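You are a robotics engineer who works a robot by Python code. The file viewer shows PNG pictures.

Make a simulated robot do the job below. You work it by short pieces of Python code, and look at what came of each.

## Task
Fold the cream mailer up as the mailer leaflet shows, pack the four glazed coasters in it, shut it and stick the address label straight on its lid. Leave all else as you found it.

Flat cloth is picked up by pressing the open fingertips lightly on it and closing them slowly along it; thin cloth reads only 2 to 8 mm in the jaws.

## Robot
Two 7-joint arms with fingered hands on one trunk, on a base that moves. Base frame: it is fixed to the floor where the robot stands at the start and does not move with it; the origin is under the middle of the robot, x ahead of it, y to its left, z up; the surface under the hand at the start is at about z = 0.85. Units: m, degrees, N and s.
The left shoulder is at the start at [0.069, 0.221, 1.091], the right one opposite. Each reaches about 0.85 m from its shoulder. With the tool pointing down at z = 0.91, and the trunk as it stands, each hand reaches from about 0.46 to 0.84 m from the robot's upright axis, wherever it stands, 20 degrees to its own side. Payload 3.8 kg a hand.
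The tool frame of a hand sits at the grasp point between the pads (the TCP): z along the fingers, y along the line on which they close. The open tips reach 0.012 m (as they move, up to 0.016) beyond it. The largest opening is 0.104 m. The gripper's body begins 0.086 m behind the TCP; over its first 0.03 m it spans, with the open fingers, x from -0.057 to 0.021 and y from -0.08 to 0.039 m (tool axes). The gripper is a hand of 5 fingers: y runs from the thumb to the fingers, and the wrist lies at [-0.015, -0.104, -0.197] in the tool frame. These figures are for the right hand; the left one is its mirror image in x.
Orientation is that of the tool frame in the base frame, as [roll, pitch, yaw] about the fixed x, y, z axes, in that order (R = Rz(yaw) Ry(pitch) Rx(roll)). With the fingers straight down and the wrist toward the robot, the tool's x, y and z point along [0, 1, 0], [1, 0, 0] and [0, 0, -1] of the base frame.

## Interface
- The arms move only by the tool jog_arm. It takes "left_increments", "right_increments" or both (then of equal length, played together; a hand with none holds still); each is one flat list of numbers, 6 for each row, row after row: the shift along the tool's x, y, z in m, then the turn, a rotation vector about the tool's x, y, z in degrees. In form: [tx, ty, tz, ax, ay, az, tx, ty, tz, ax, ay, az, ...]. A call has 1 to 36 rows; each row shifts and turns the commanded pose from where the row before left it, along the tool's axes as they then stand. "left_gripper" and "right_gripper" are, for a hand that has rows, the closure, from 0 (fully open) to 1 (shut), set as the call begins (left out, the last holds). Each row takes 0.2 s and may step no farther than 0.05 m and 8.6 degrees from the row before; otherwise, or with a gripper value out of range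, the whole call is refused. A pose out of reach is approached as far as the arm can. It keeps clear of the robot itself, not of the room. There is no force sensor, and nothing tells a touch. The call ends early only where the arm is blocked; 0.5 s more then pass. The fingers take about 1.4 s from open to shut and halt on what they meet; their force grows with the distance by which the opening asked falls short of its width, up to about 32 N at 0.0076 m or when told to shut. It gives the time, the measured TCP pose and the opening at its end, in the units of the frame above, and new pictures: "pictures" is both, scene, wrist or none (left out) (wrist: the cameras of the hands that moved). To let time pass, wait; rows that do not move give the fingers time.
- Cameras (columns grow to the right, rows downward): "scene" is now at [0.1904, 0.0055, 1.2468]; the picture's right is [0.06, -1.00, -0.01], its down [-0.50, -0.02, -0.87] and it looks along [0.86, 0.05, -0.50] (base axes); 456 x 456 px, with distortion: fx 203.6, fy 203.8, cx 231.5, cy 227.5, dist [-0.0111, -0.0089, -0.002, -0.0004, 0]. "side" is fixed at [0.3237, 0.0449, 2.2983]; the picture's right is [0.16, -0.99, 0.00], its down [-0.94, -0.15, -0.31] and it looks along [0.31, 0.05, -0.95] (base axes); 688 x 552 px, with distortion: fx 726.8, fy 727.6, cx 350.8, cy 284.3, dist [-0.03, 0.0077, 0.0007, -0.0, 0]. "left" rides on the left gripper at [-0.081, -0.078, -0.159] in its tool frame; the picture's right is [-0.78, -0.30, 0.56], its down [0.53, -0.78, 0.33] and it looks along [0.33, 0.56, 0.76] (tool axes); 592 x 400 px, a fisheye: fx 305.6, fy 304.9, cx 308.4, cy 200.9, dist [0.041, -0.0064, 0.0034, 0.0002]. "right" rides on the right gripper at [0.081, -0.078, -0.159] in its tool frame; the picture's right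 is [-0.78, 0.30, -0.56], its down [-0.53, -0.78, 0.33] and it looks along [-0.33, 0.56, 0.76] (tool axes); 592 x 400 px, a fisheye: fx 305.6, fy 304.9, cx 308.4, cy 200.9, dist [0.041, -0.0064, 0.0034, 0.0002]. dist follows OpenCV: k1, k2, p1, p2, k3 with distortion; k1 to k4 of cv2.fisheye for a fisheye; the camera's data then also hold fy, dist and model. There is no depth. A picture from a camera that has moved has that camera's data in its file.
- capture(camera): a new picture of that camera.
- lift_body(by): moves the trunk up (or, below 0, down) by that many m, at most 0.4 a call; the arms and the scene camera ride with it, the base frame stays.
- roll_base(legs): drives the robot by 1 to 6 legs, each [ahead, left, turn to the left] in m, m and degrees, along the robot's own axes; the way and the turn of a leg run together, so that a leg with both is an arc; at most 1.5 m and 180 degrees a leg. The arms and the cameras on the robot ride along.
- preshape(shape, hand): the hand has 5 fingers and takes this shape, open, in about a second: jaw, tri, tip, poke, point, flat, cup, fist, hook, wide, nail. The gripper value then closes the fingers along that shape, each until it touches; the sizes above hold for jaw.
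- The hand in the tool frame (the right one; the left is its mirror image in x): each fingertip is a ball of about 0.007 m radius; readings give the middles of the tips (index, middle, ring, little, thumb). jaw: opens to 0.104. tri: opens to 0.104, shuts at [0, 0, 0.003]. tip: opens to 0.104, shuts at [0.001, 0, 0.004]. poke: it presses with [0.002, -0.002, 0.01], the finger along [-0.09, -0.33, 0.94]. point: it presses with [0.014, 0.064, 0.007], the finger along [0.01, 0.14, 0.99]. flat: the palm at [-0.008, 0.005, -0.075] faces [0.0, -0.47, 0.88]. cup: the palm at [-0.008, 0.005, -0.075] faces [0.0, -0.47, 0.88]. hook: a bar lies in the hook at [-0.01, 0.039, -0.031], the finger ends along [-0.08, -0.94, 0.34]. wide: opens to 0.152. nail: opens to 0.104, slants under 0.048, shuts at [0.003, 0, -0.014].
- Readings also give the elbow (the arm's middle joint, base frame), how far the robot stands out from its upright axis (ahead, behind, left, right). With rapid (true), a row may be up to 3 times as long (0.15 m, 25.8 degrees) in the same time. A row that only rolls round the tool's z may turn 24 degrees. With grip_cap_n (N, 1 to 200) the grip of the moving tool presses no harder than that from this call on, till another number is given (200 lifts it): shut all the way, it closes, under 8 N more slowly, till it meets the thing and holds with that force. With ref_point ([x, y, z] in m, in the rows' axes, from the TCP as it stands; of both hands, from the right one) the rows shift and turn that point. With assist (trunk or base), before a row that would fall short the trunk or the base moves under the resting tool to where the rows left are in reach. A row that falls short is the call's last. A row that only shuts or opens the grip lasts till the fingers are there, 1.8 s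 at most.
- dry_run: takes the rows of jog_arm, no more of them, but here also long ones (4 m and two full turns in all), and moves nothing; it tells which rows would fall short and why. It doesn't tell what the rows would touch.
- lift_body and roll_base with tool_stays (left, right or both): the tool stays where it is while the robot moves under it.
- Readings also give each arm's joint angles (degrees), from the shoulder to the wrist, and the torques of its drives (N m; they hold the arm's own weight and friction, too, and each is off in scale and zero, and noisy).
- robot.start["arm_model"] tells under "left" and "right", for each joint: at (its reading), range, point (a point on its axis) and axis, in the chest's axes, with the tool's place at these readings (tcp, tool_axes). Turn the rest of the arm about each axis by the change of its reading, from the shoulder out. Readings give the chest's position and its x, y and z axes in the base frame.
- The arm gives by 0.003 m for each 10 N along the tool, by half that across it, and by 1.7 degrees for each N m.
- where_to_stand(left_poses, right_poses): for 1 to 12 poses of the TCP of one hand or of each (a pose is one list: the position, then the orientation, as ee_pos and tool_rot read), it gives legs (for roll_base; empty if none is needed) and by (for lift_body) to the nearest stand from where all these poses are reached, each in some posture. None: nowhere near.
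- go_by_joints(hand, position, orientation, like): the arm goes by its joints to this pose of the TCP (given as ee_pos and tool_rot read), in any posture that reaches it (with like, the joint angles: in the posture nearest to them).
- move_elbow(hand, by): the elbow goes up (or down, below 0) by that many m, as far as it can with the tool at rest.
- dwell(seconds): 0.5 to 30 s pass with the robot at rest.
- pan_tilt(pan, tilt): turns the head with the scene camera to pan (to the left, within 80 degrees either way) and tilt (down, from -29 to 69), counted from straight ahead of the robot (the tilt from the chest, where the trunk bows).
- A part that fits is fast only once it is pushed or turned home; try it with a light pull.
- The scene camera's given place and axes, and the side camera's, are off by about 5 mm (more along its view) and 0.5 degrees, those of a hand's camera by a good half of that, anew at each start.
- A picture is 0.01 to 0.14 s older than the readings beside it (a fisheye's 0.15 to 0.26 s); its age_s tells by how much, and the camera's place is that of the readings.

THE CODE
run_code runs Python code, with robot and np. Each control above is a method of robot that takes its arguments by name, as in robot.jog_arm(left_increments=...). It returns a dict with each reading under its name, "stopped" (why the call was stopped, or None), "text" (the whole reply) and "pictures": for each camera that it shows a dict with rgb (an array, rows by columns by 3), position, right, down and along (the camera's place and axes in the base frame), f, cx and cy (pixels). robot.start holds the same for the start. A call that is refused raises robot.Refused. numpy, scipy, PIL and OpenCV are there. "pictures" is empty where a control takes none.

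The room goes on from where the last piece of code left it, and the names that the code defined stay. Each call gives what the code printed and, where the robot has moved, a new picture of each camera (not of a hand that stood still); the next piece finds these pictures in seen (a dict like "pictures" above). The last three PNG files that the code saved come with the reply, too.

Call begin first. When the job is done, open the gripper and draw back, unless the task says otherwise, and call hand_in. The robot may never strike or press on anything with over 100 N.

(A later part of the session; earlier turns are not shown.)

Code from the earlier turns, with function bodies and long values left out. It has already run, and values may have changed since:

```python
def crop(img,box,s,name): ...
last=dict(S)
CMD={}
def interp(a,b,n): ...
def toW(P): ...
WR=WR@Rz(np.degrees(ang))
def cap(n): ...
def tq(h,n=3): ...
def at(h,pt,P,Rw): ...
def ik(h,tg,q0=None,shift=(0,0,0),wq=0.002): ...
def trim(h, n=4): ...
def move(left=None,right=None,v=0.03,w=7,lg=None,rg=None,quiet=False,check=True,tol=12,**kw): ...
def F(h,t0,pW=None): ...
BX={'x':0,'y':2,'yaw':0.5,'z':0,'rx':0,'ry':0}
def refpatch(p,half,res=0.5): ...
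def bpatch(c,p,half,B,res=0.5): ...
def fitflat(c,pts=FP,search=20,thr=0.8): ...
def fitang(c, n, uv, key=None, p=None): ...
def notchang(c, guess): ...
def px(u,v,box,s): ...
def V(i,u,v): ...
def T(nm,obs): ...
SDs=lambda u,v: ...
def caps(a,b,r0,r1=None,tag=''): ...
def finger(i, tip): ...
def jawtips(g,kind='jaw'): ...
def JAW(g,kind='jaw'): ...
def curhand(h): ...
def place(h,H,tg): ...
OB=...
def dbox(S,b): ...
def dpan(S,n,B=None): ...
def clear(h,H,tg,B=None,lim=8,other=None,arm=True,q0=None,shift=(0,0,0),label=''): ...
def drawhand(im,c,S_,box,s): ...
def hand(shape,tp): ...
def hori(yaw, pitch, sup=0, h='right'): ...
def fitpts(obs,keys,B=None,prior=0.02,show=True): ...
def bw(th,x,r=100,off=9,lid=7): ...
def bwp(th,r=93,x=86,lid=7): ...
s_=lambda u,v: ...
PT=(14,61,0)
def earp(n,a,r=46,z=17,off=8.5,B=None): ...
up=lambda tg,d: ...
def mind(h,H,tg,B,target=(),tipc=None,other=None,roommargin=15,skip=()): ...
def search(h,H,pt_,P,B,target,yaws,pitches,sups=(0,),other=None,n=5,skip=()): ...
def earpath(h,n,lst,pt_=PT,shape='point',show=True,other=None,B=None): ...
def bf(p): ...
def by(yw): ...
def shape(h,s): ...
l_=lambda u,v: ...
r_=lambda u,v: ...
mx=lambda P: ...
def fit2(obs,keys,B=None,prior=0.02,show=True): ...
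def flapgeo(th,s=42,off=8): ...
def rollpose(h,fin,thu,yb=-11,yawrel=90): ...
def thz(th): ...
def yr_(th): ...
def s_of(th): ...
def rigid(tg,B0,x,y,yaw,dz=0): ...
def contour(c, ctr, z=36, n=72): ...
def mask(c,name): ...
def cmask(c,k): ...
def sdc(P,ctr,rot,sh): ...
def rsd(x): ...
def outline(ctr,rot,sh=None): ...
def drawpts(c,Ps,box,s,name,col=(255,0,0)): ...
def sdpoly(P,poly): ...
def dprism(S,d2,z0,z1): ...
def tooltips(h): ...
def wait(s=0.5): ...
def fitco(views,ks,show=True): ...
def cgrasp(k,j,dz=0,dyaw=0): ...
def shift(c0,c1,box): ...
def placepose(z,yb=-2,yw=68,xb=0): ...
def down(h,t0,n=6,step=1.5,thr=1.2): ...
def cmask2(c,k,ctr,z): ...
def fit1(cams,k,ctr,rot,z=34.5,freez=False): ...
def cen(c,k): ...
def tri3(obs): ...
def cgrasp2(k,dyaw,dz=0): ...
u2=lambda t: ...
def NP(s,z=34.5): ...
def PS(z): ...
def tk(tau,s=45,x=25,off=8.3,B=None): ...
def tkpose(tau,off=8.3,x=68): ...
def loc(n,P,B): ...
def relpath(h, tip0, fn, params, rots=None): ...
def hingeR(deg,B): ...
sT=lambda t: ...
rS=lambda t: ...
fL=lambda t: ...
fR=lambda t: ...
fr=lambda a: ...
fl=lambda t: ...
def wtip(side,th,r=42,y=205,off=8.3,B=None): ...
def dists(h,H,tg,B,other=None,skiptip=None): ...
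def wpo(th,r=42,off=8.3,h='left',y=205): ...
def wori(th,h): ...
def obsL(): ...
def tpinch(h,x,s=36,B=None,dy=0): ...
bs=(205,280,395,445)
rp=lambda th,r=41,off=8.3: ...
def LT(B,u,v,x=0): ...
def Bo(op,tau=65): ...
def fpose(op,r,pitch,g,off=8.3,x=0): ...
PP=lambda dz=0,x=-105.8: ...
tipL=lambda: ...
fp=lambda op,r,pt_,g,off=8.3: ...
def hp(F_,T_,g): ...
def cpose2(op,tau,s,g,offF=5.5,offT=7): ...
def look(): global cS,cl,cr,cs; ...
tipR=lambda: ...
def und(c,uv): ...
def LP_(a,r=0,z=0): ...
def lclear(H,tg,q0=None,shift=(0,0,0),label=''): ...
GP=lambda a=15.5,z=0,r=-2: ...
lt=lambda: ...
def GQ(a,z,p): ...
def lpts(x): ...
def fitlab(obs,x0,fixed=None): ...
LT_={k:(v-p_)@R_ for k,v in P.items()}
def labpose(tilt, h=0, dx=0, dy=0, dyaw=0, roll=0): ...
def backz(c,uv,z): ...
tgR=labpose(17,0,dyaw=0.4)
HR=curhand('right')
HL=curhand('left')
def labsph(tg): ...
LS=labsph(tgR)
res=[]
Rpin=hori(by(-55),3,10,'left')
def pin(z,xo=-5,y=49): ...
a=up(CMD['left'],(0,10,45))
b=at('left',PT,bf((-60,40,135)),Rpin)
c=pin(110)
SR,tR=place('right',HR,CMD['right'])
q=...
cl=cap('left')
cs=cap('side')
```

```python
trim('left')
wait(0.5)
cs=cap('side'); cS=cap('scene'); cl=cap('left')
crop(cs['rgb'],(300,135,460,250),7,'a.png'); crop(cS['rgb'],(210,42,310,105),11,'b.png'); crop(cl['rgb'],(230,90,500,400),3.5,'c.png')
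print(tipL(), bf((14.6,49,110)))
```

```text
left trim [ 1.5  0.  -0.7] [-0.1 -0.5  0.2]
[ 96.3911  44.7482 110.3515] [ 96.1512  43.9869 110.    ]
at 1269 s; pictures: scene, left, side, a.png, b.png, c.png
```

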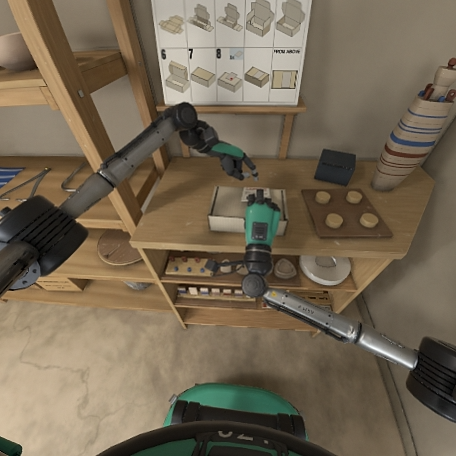

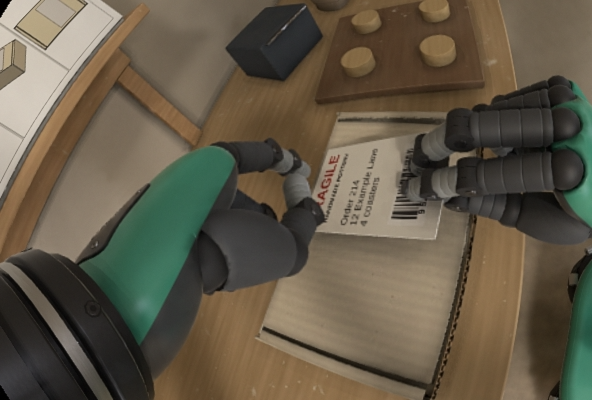

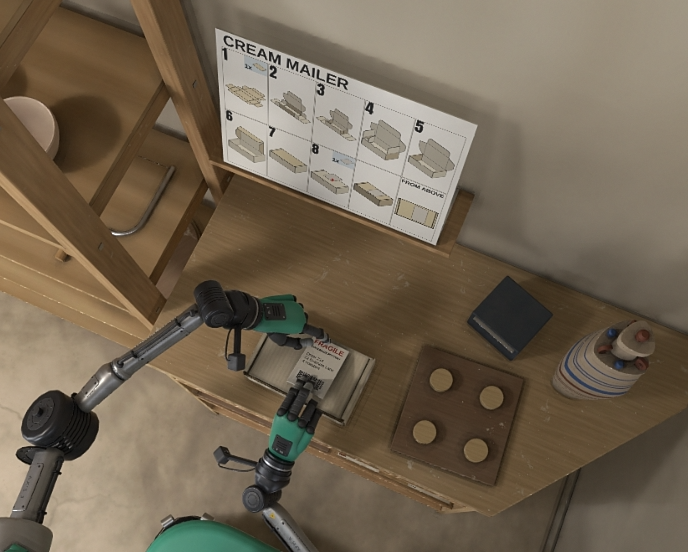

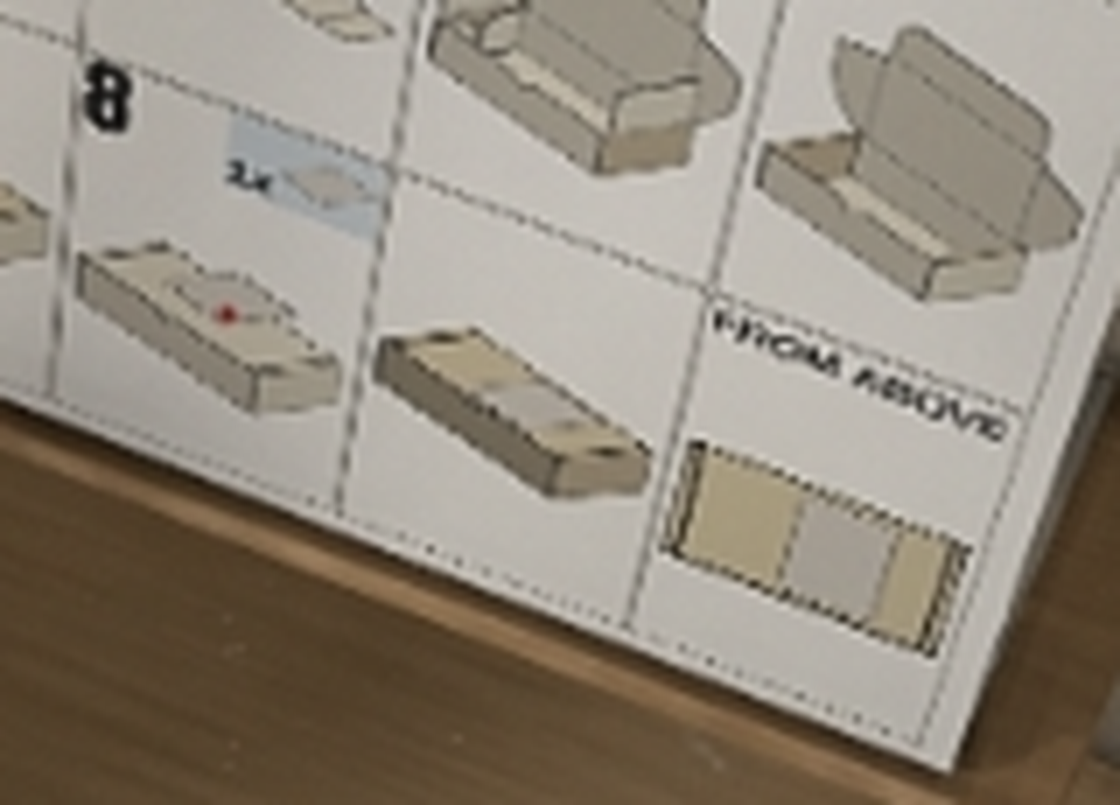

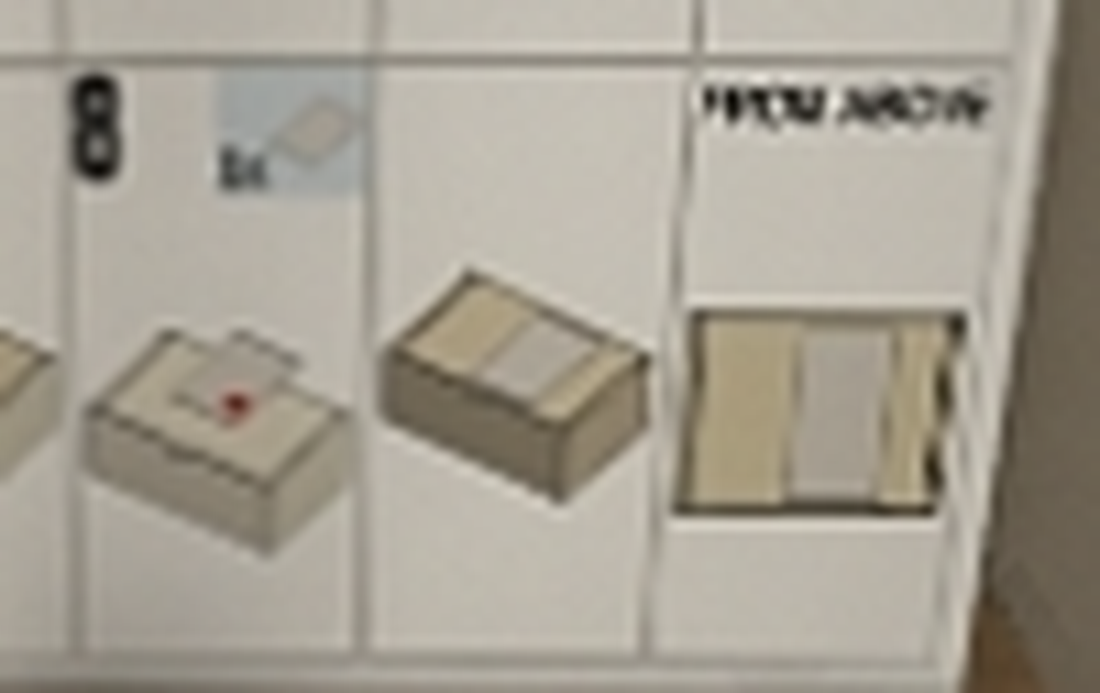

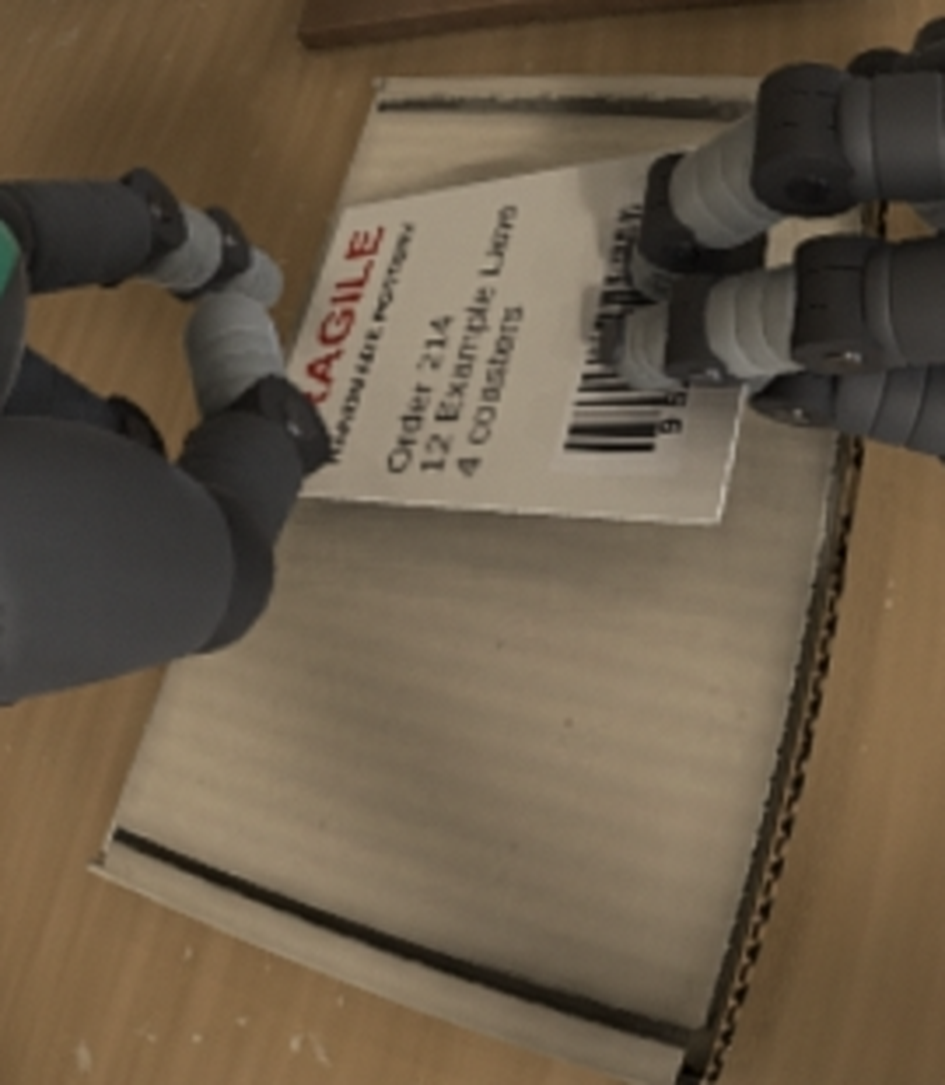

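```python
bl=(230,90,500,400)
B2=fit2([],[],BX,show=False) if False else BX
def edgepts(P,n=15): 
    o=[]
    for a,b in (('FL','FR'),('FR','BR'),('BR','BL'),('BL','FL')): o+=[P[a]+(P[b]-P[a])*t for t in np.linspace(0,1,n)]
    return o
p,R=CMD['right']; P={k:toW(p+R@v/1000) for k,v in LT_.items()}
bxp={'FL':bf((-110,-68,66)),'FR':bf((110,-68,66)),'BR':bf((110,68,67)),'BL':bf((-110,68,67))}
drawpts(cl,edgepts(P)+edgepts(bxp,30),bl,3.5,'c.png')
drawpts(cs,edgepts(P)+edgepts(bxp,30),bs,6,'a.png')
```

```text
at 1269 s; pictures: c.png, a.png
```

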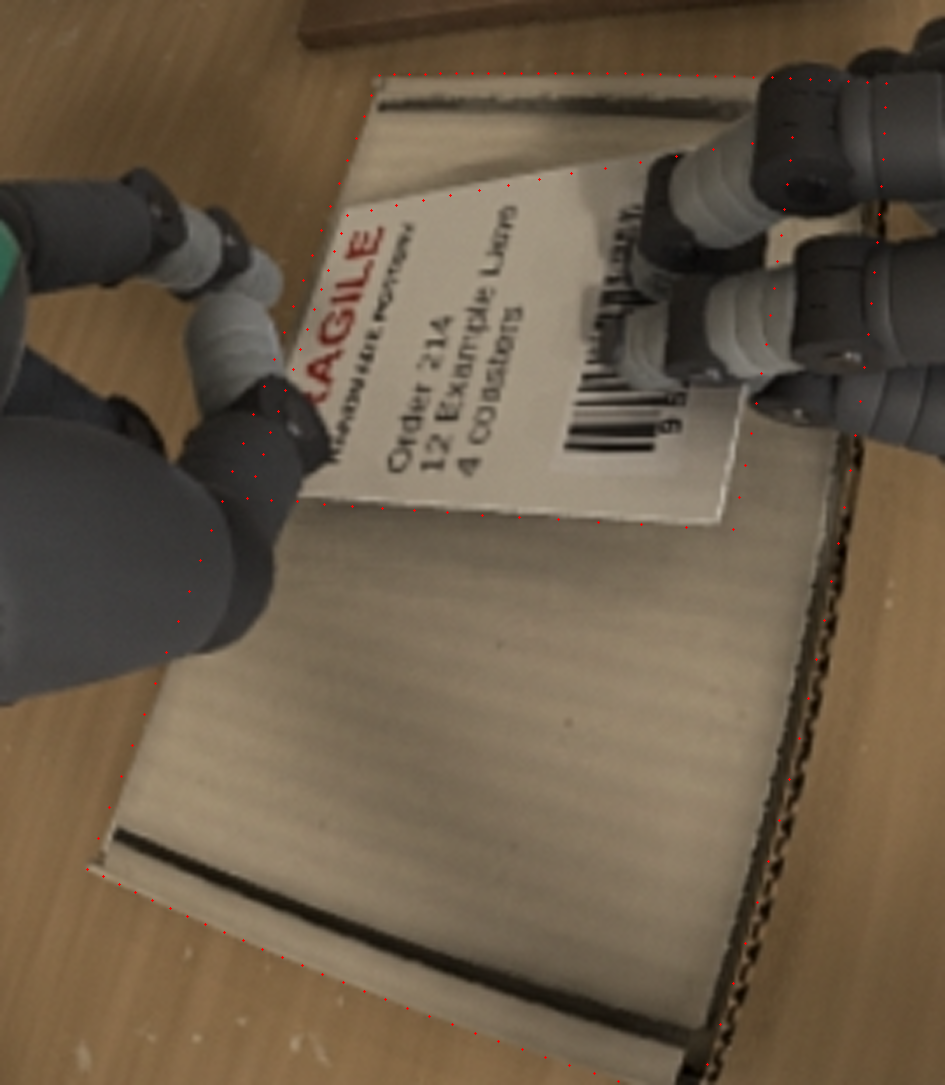

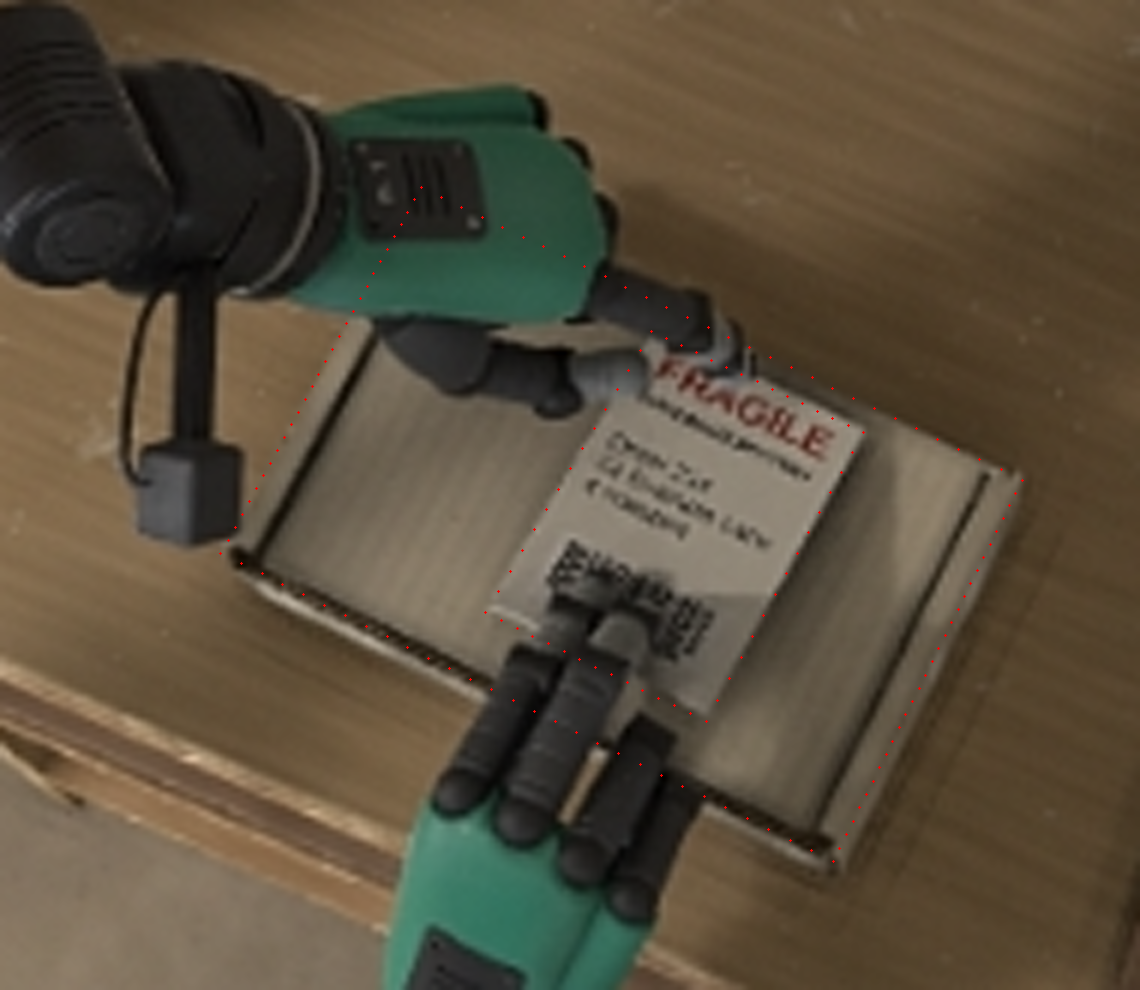

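```python
move(right=labpose(17.5,0,dy=-0.5,dyaw=0.4),v=0.004)
move(left=pin(86),v=0.008)
wait(0.5)
t0L=tq('left')
cs=cap('side'); cl=cap('left'); cr=cap('right')
print(tipL())
crop(cl['rgb'],bl,3.5,'c.png'); crop(cr['rgb'],(150,170,400,380),4.5,'b.png'); crop(cs['rgb'],bs,6,'a.png')
```

```text
right at [ 97.5 -42.4  98.9] dev [-0.5  1.4  0.8] [0.2 0.  0.1] w 0.0003 q [39.2, 22.8, -72.0, 95.6, -80.8, -71.5, 104.7]
left at [38.7 15.8 80. ] dev [-1.2 -1.1 -1. ] [-0.2  0.2 -0.2] w 0.0963 q [71.4, 23.4, -52.5, 66.8, 78.3, -68.2, -18.5]
[96.2671 42.8616 85.1339]
at 1273 s; pictures: scene, right, left, side, c.png, b.png, a.png
```

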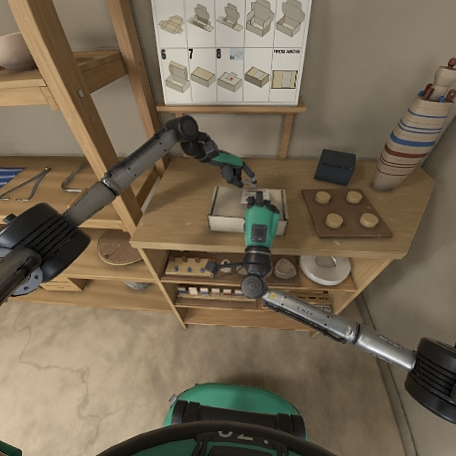

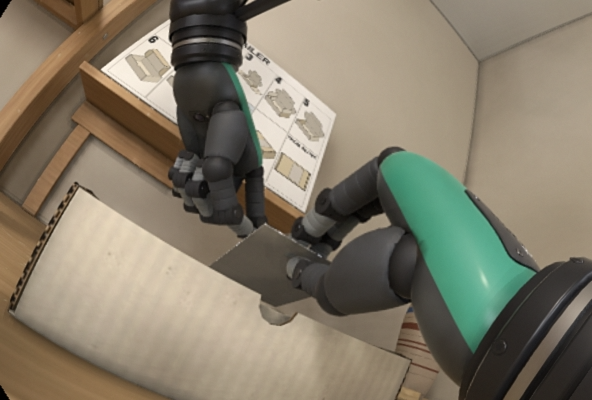

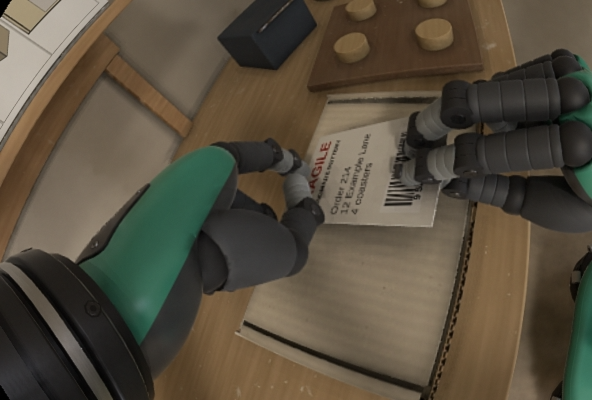

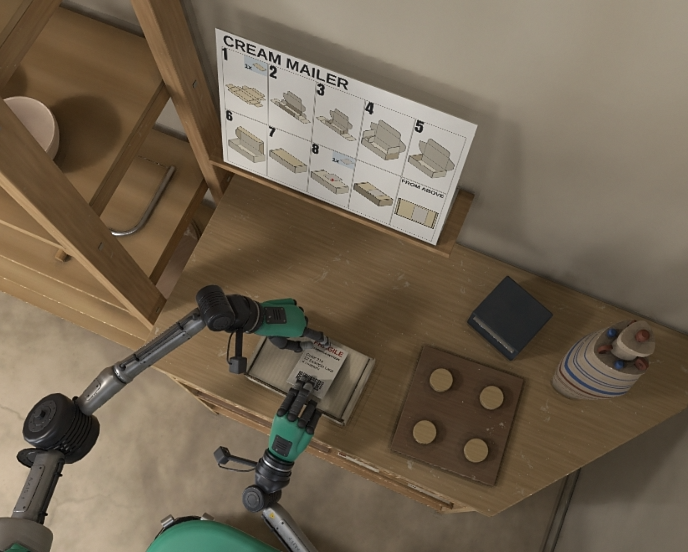

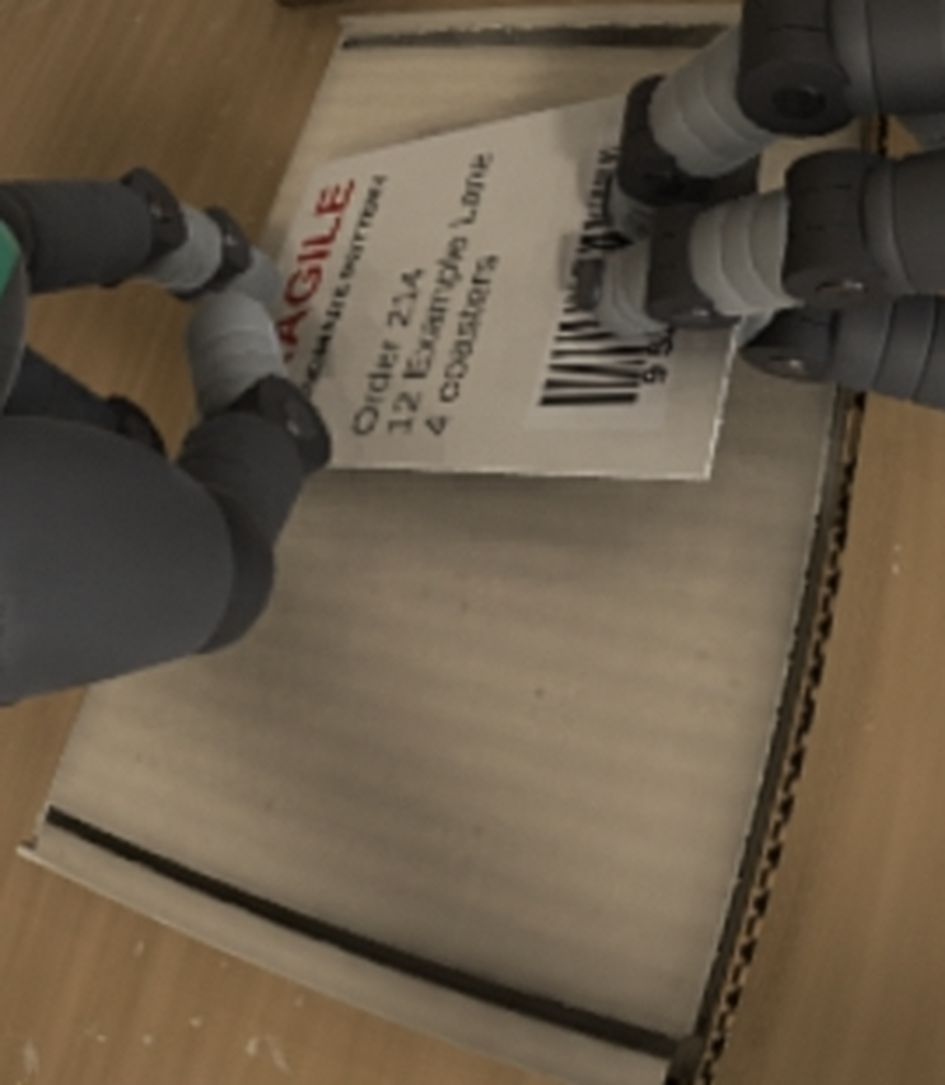

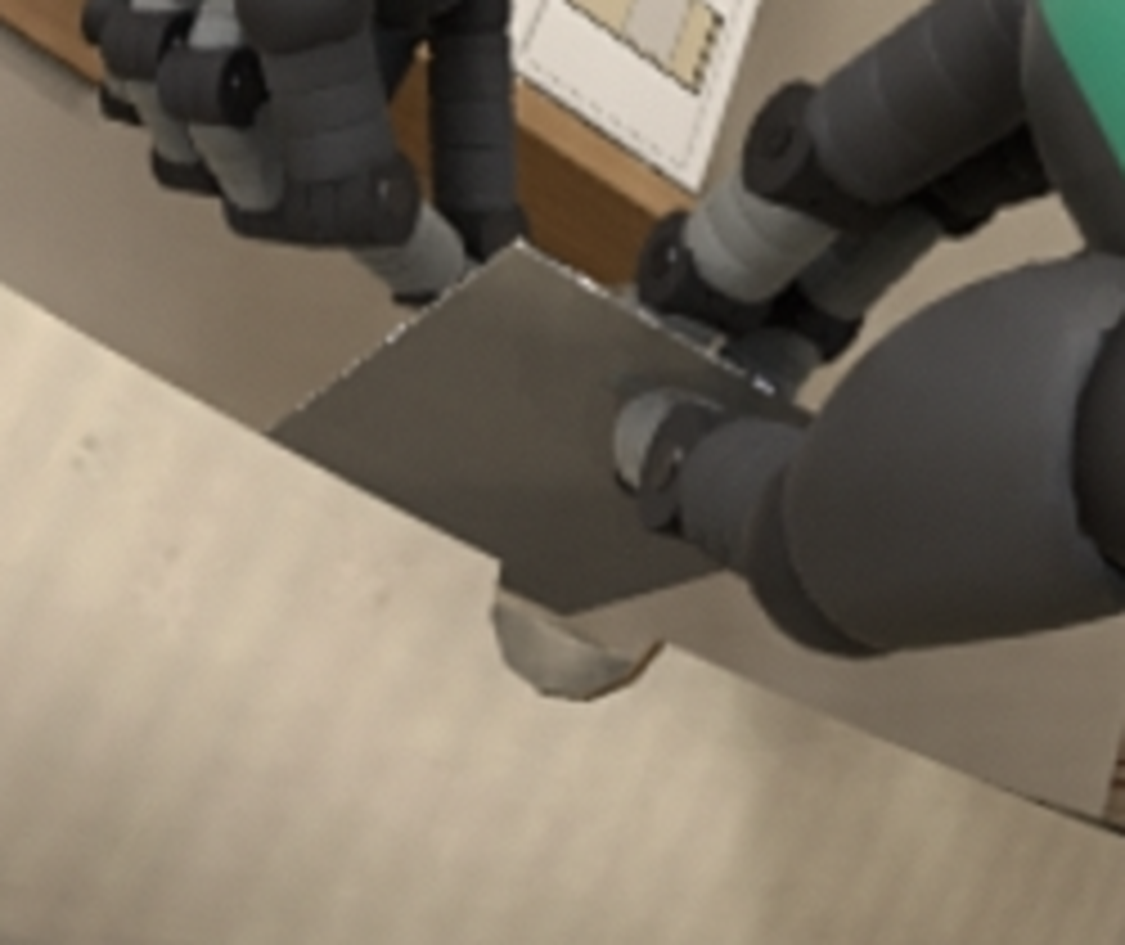

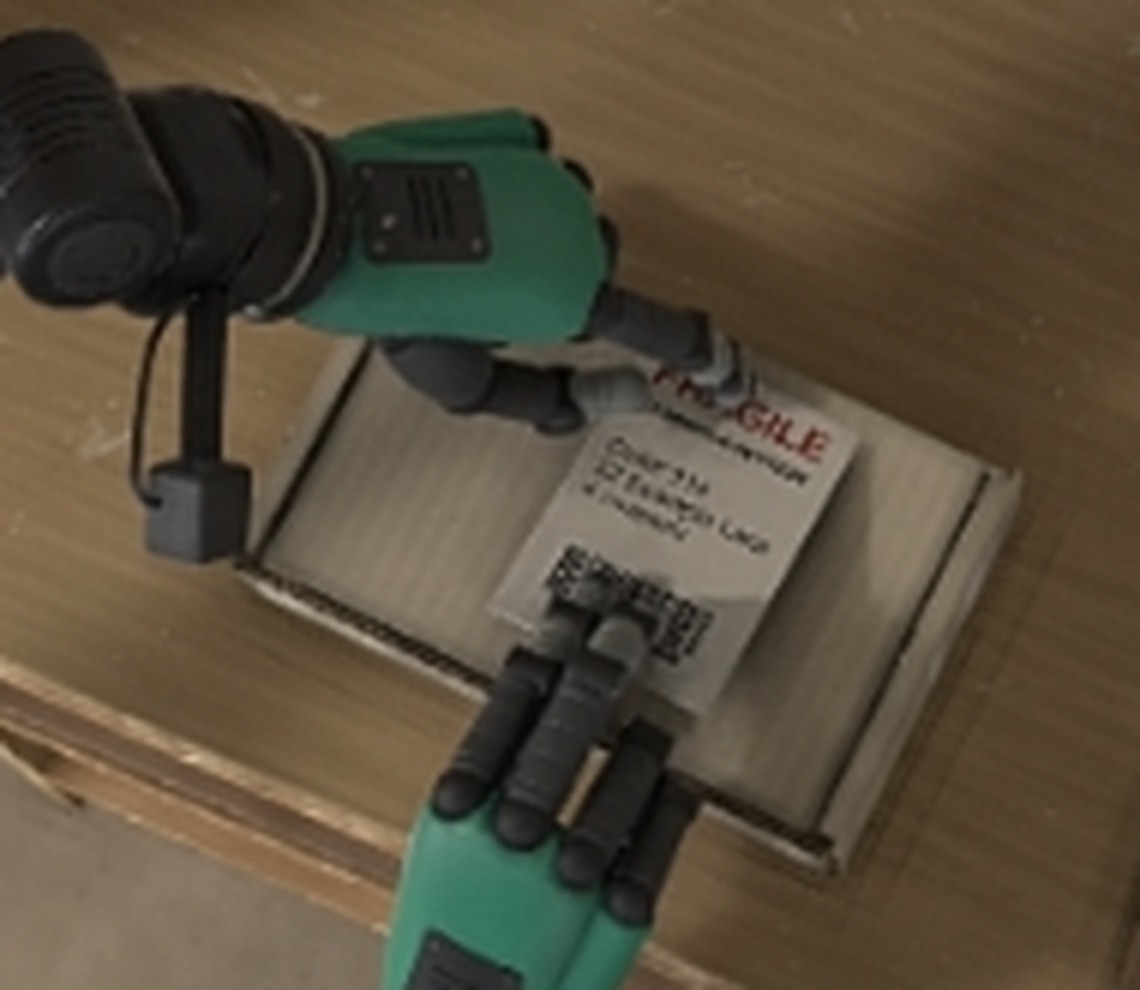

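```python
for z in (81,78.5,76.5,74.5,73):
    move(left=pin(z,y=50.5),v=0.003,quiet=True)
    wait(0.5)
    print(z,np.round(tipL(),1),np.round(np.array(last['left_fingertips'][0])*1000,1),F('left',t0L,tipL()),np.round(np.array(last['right_fingertips'])[[0,1,4]]*1000,1).tolist())
cs=cap('side'); cl=cap('left'); cr=cap('right')
crop(cl['rgb'],bl,3.5,'c.png'); crop(cr['rgb'],(150,170,400,380),4.5,'b.png'); crop(cs['rgb'],bs,6,'a.png')
```

```text
81 [95.  45.  79.5] [-14.5  62.    0.1] [ 0.2  0.1 -0.2] [[7.3, 4.4, 3.8], [-8.9, 4.8, 2.9], [-0.1, -6.2, 1.8]]
78.5 [96.3 44.2 78.8] [-14.5  62.    0.1] [-0.   0.1  0. ] [[7.3, 4.4, 3.8], [-8.9, 4.8, 2.9], [-0.1, -6.2, 1.8]]
76.5 [96.2 46.2 77.2] [-14.5  62.    0.1] [-0.1  0.   0. ] [[7.8, 4.7, 4.2], [-8.9, 4.8, 2.9], [-0.1, -6.2, 1.8]]
74.5 [96.6 48.5 75.1] [-14.   63.5  -0.3] [-0.1 -0.   0.4] [[7.1, 5.0, 3.6], [-8.9, 4.8, 2.9], [-0.1, -6.2, 1.8]]
73 [97.6 46.9 74.6] [-14.   63.5  -0.3] [-0.1  0.2  1. ] [[7.1, 5.0, 3.6], [-8.9, 4.8, 2.9], [-0.1, -6.2, 1.8]]
at 1278 s; pictures: scene, left, side, c.png, b.png, a.png
```

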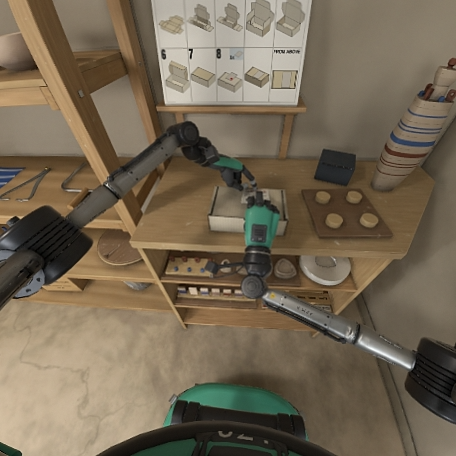

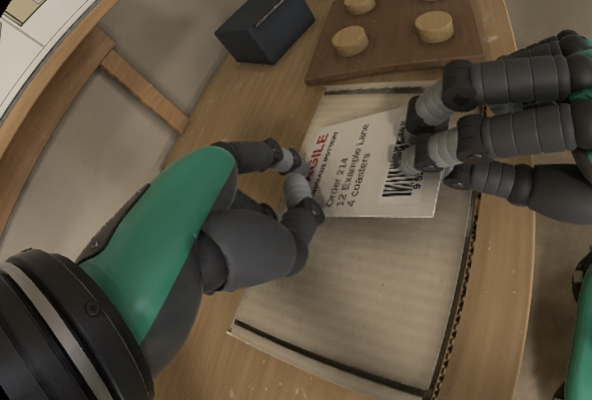

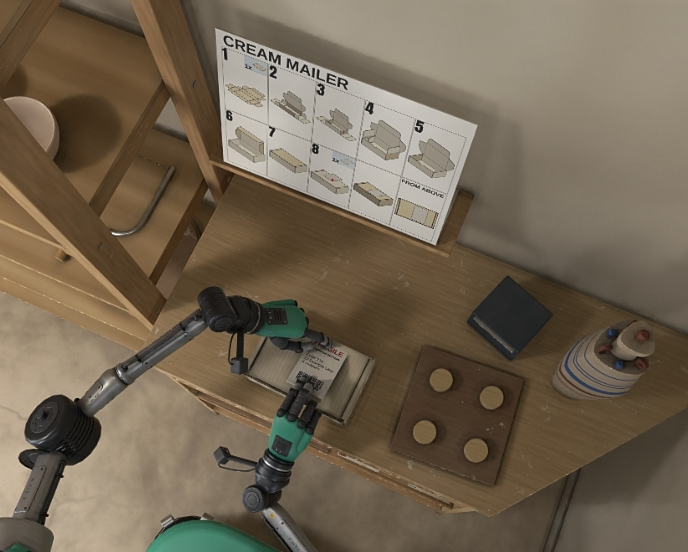

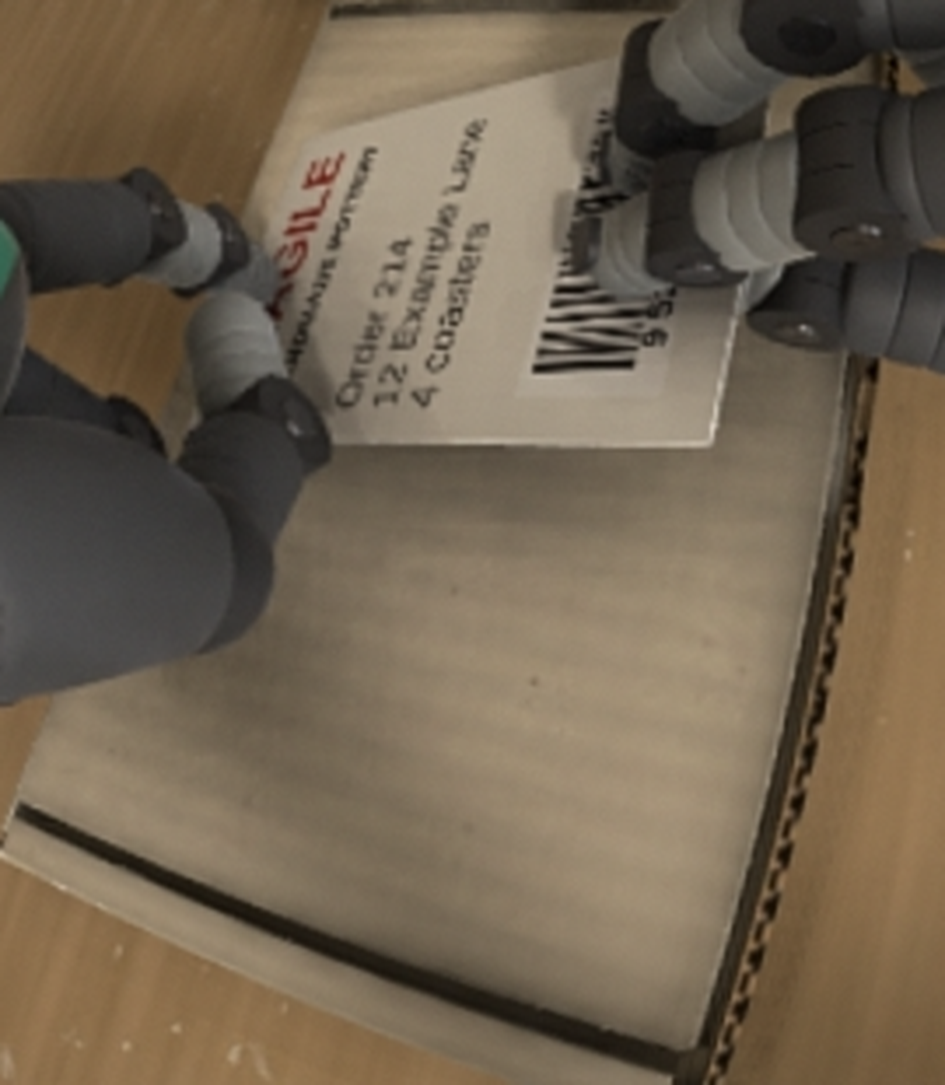

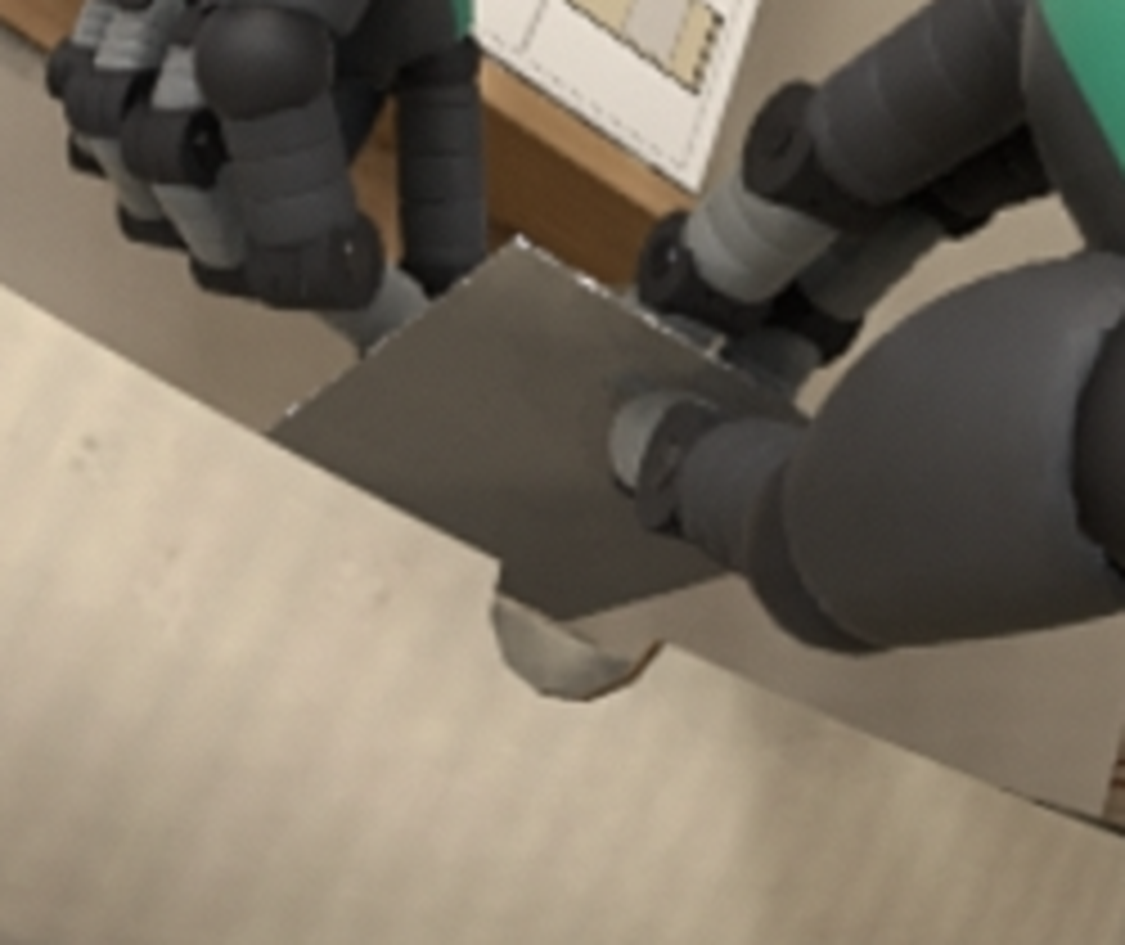

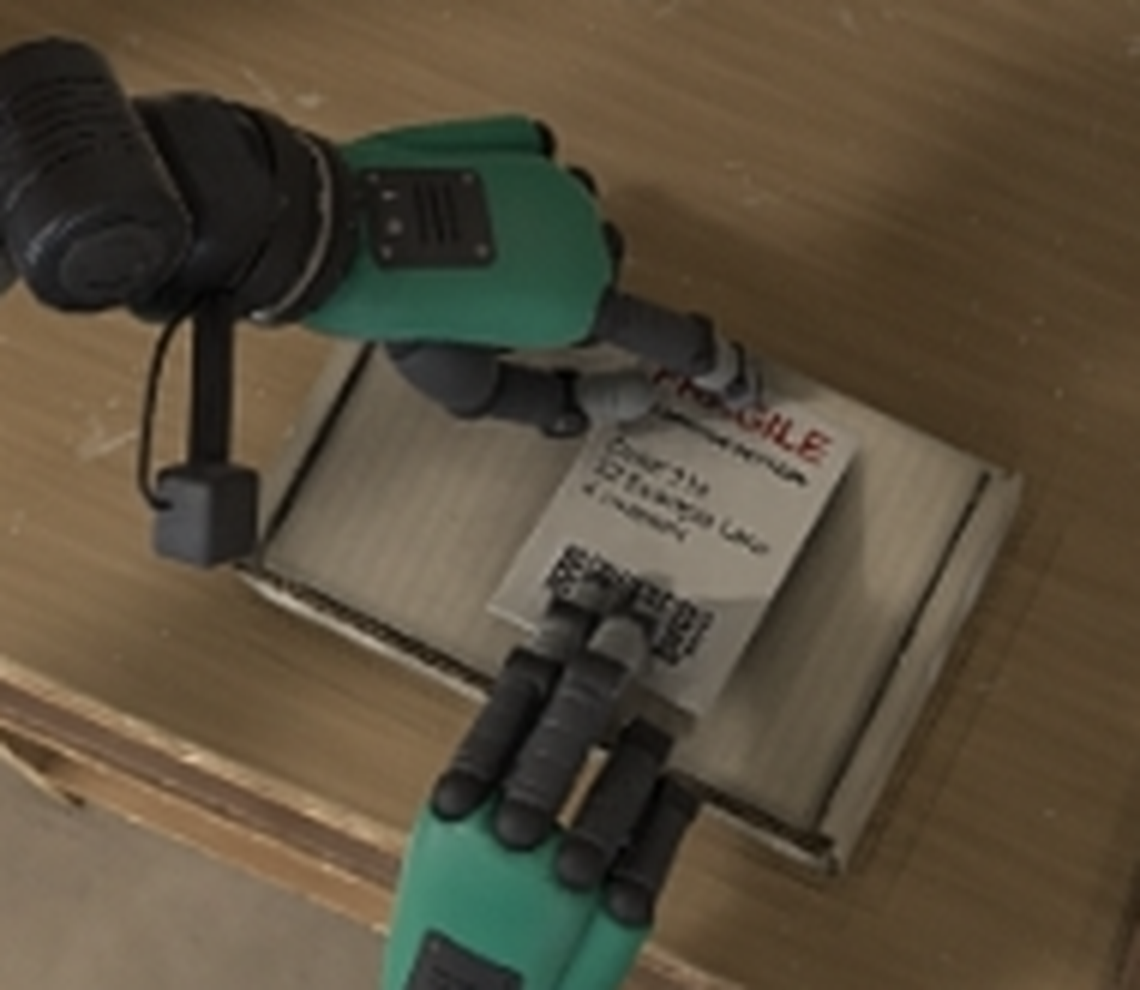

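```python
for z in (71.5,70.3):
    move(left=pin(z,y=50.5),v=0.003,quiet=True); wait(0.5)
    print(z,np.round(tipL(),1),np.round(np.array(last['left_fingertips'][0])*1000,1),F('left',t0L,tipL()))
Bn=BX
for g in (1,0.93,0.88):
    d=dists('right',JAW(g,'tri'),CMD['right'],BX); print(g,{k:(round(v[0],1),v[1]) for k,v in d.items() if v[0]<15})
d=dists('left',curhand('left'),CMD['left'],BX,skiptip=tipL()); print({k:(round(v[0],1),v[1]) for k,v in d.items() if v[0]<15})
R0=CMD['right']; t0R=tq('right',2)
move(right=up(R0,(0,0,2)),rg=0.9,v=0.002)
wait(0.5)
print(np.round(np.array(last['right_fingertips'])[[0,1,4]]*1000,1).tolist(),F('left',t0L,tipL()),F('right',t0R))
cs=cap('side'); cl=cap('left'); cr=cap('right')
crop(cl['rgb'],bl,3.5,'c.png'); crop(cr['rgb'],(150,170,400,380),4.5,'b.png'); crop(cs['rgb'],bs,6,'a.png')
```

```text
71.5 [96.5 46.8 73.6] [-13.8  63.1  -0.2] [0.1 0.1 2.8]
70.3 [97.3 47.2 73.2] [-14.3  62.7  -0.7] [-0.7  0.4  3.3]
1 {'front': (np.float64(6.9), np.str_('t')), 'lid': (np.float64(13.0), np.str_('t')), 'tuck': (np.float64(13.0), np.str_('t'))}
0.93 {'front': (np.float64(5.0), np.str_('t')), 'lid': (np.float64(10.9), np.str_('t')), 'tuck': (np.float64(10.9), np.str_('t'))}
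0.88 {'front': (np.float64(3.7), np.str_('t')), 'lid': (np.float64(9.3), np.str_('t')), 'tuck': (np.float64(9.3), np.str_('t'))}
{'lid': (np.float64(12.5), np.str_('i'))}
right at [ 97.9 -44.4 101.3] dev [-0.  -0.6  1.2] [ 0.2 -0.1  0.1] w 0.003 q [39.2, 22.9, -71.8, 96.2, -80.6, -71.3, 104.1]
[[8.0, 10.1, 3.7], [-8.8, 11.0, 3.5], [-0.2, -13.3, 2.0]] [-0.8  0.2  3.4] [0.  0.2 0.2]
at 1283 s; pictures: scene, right, left, side, c.png, b.png, a.png
```

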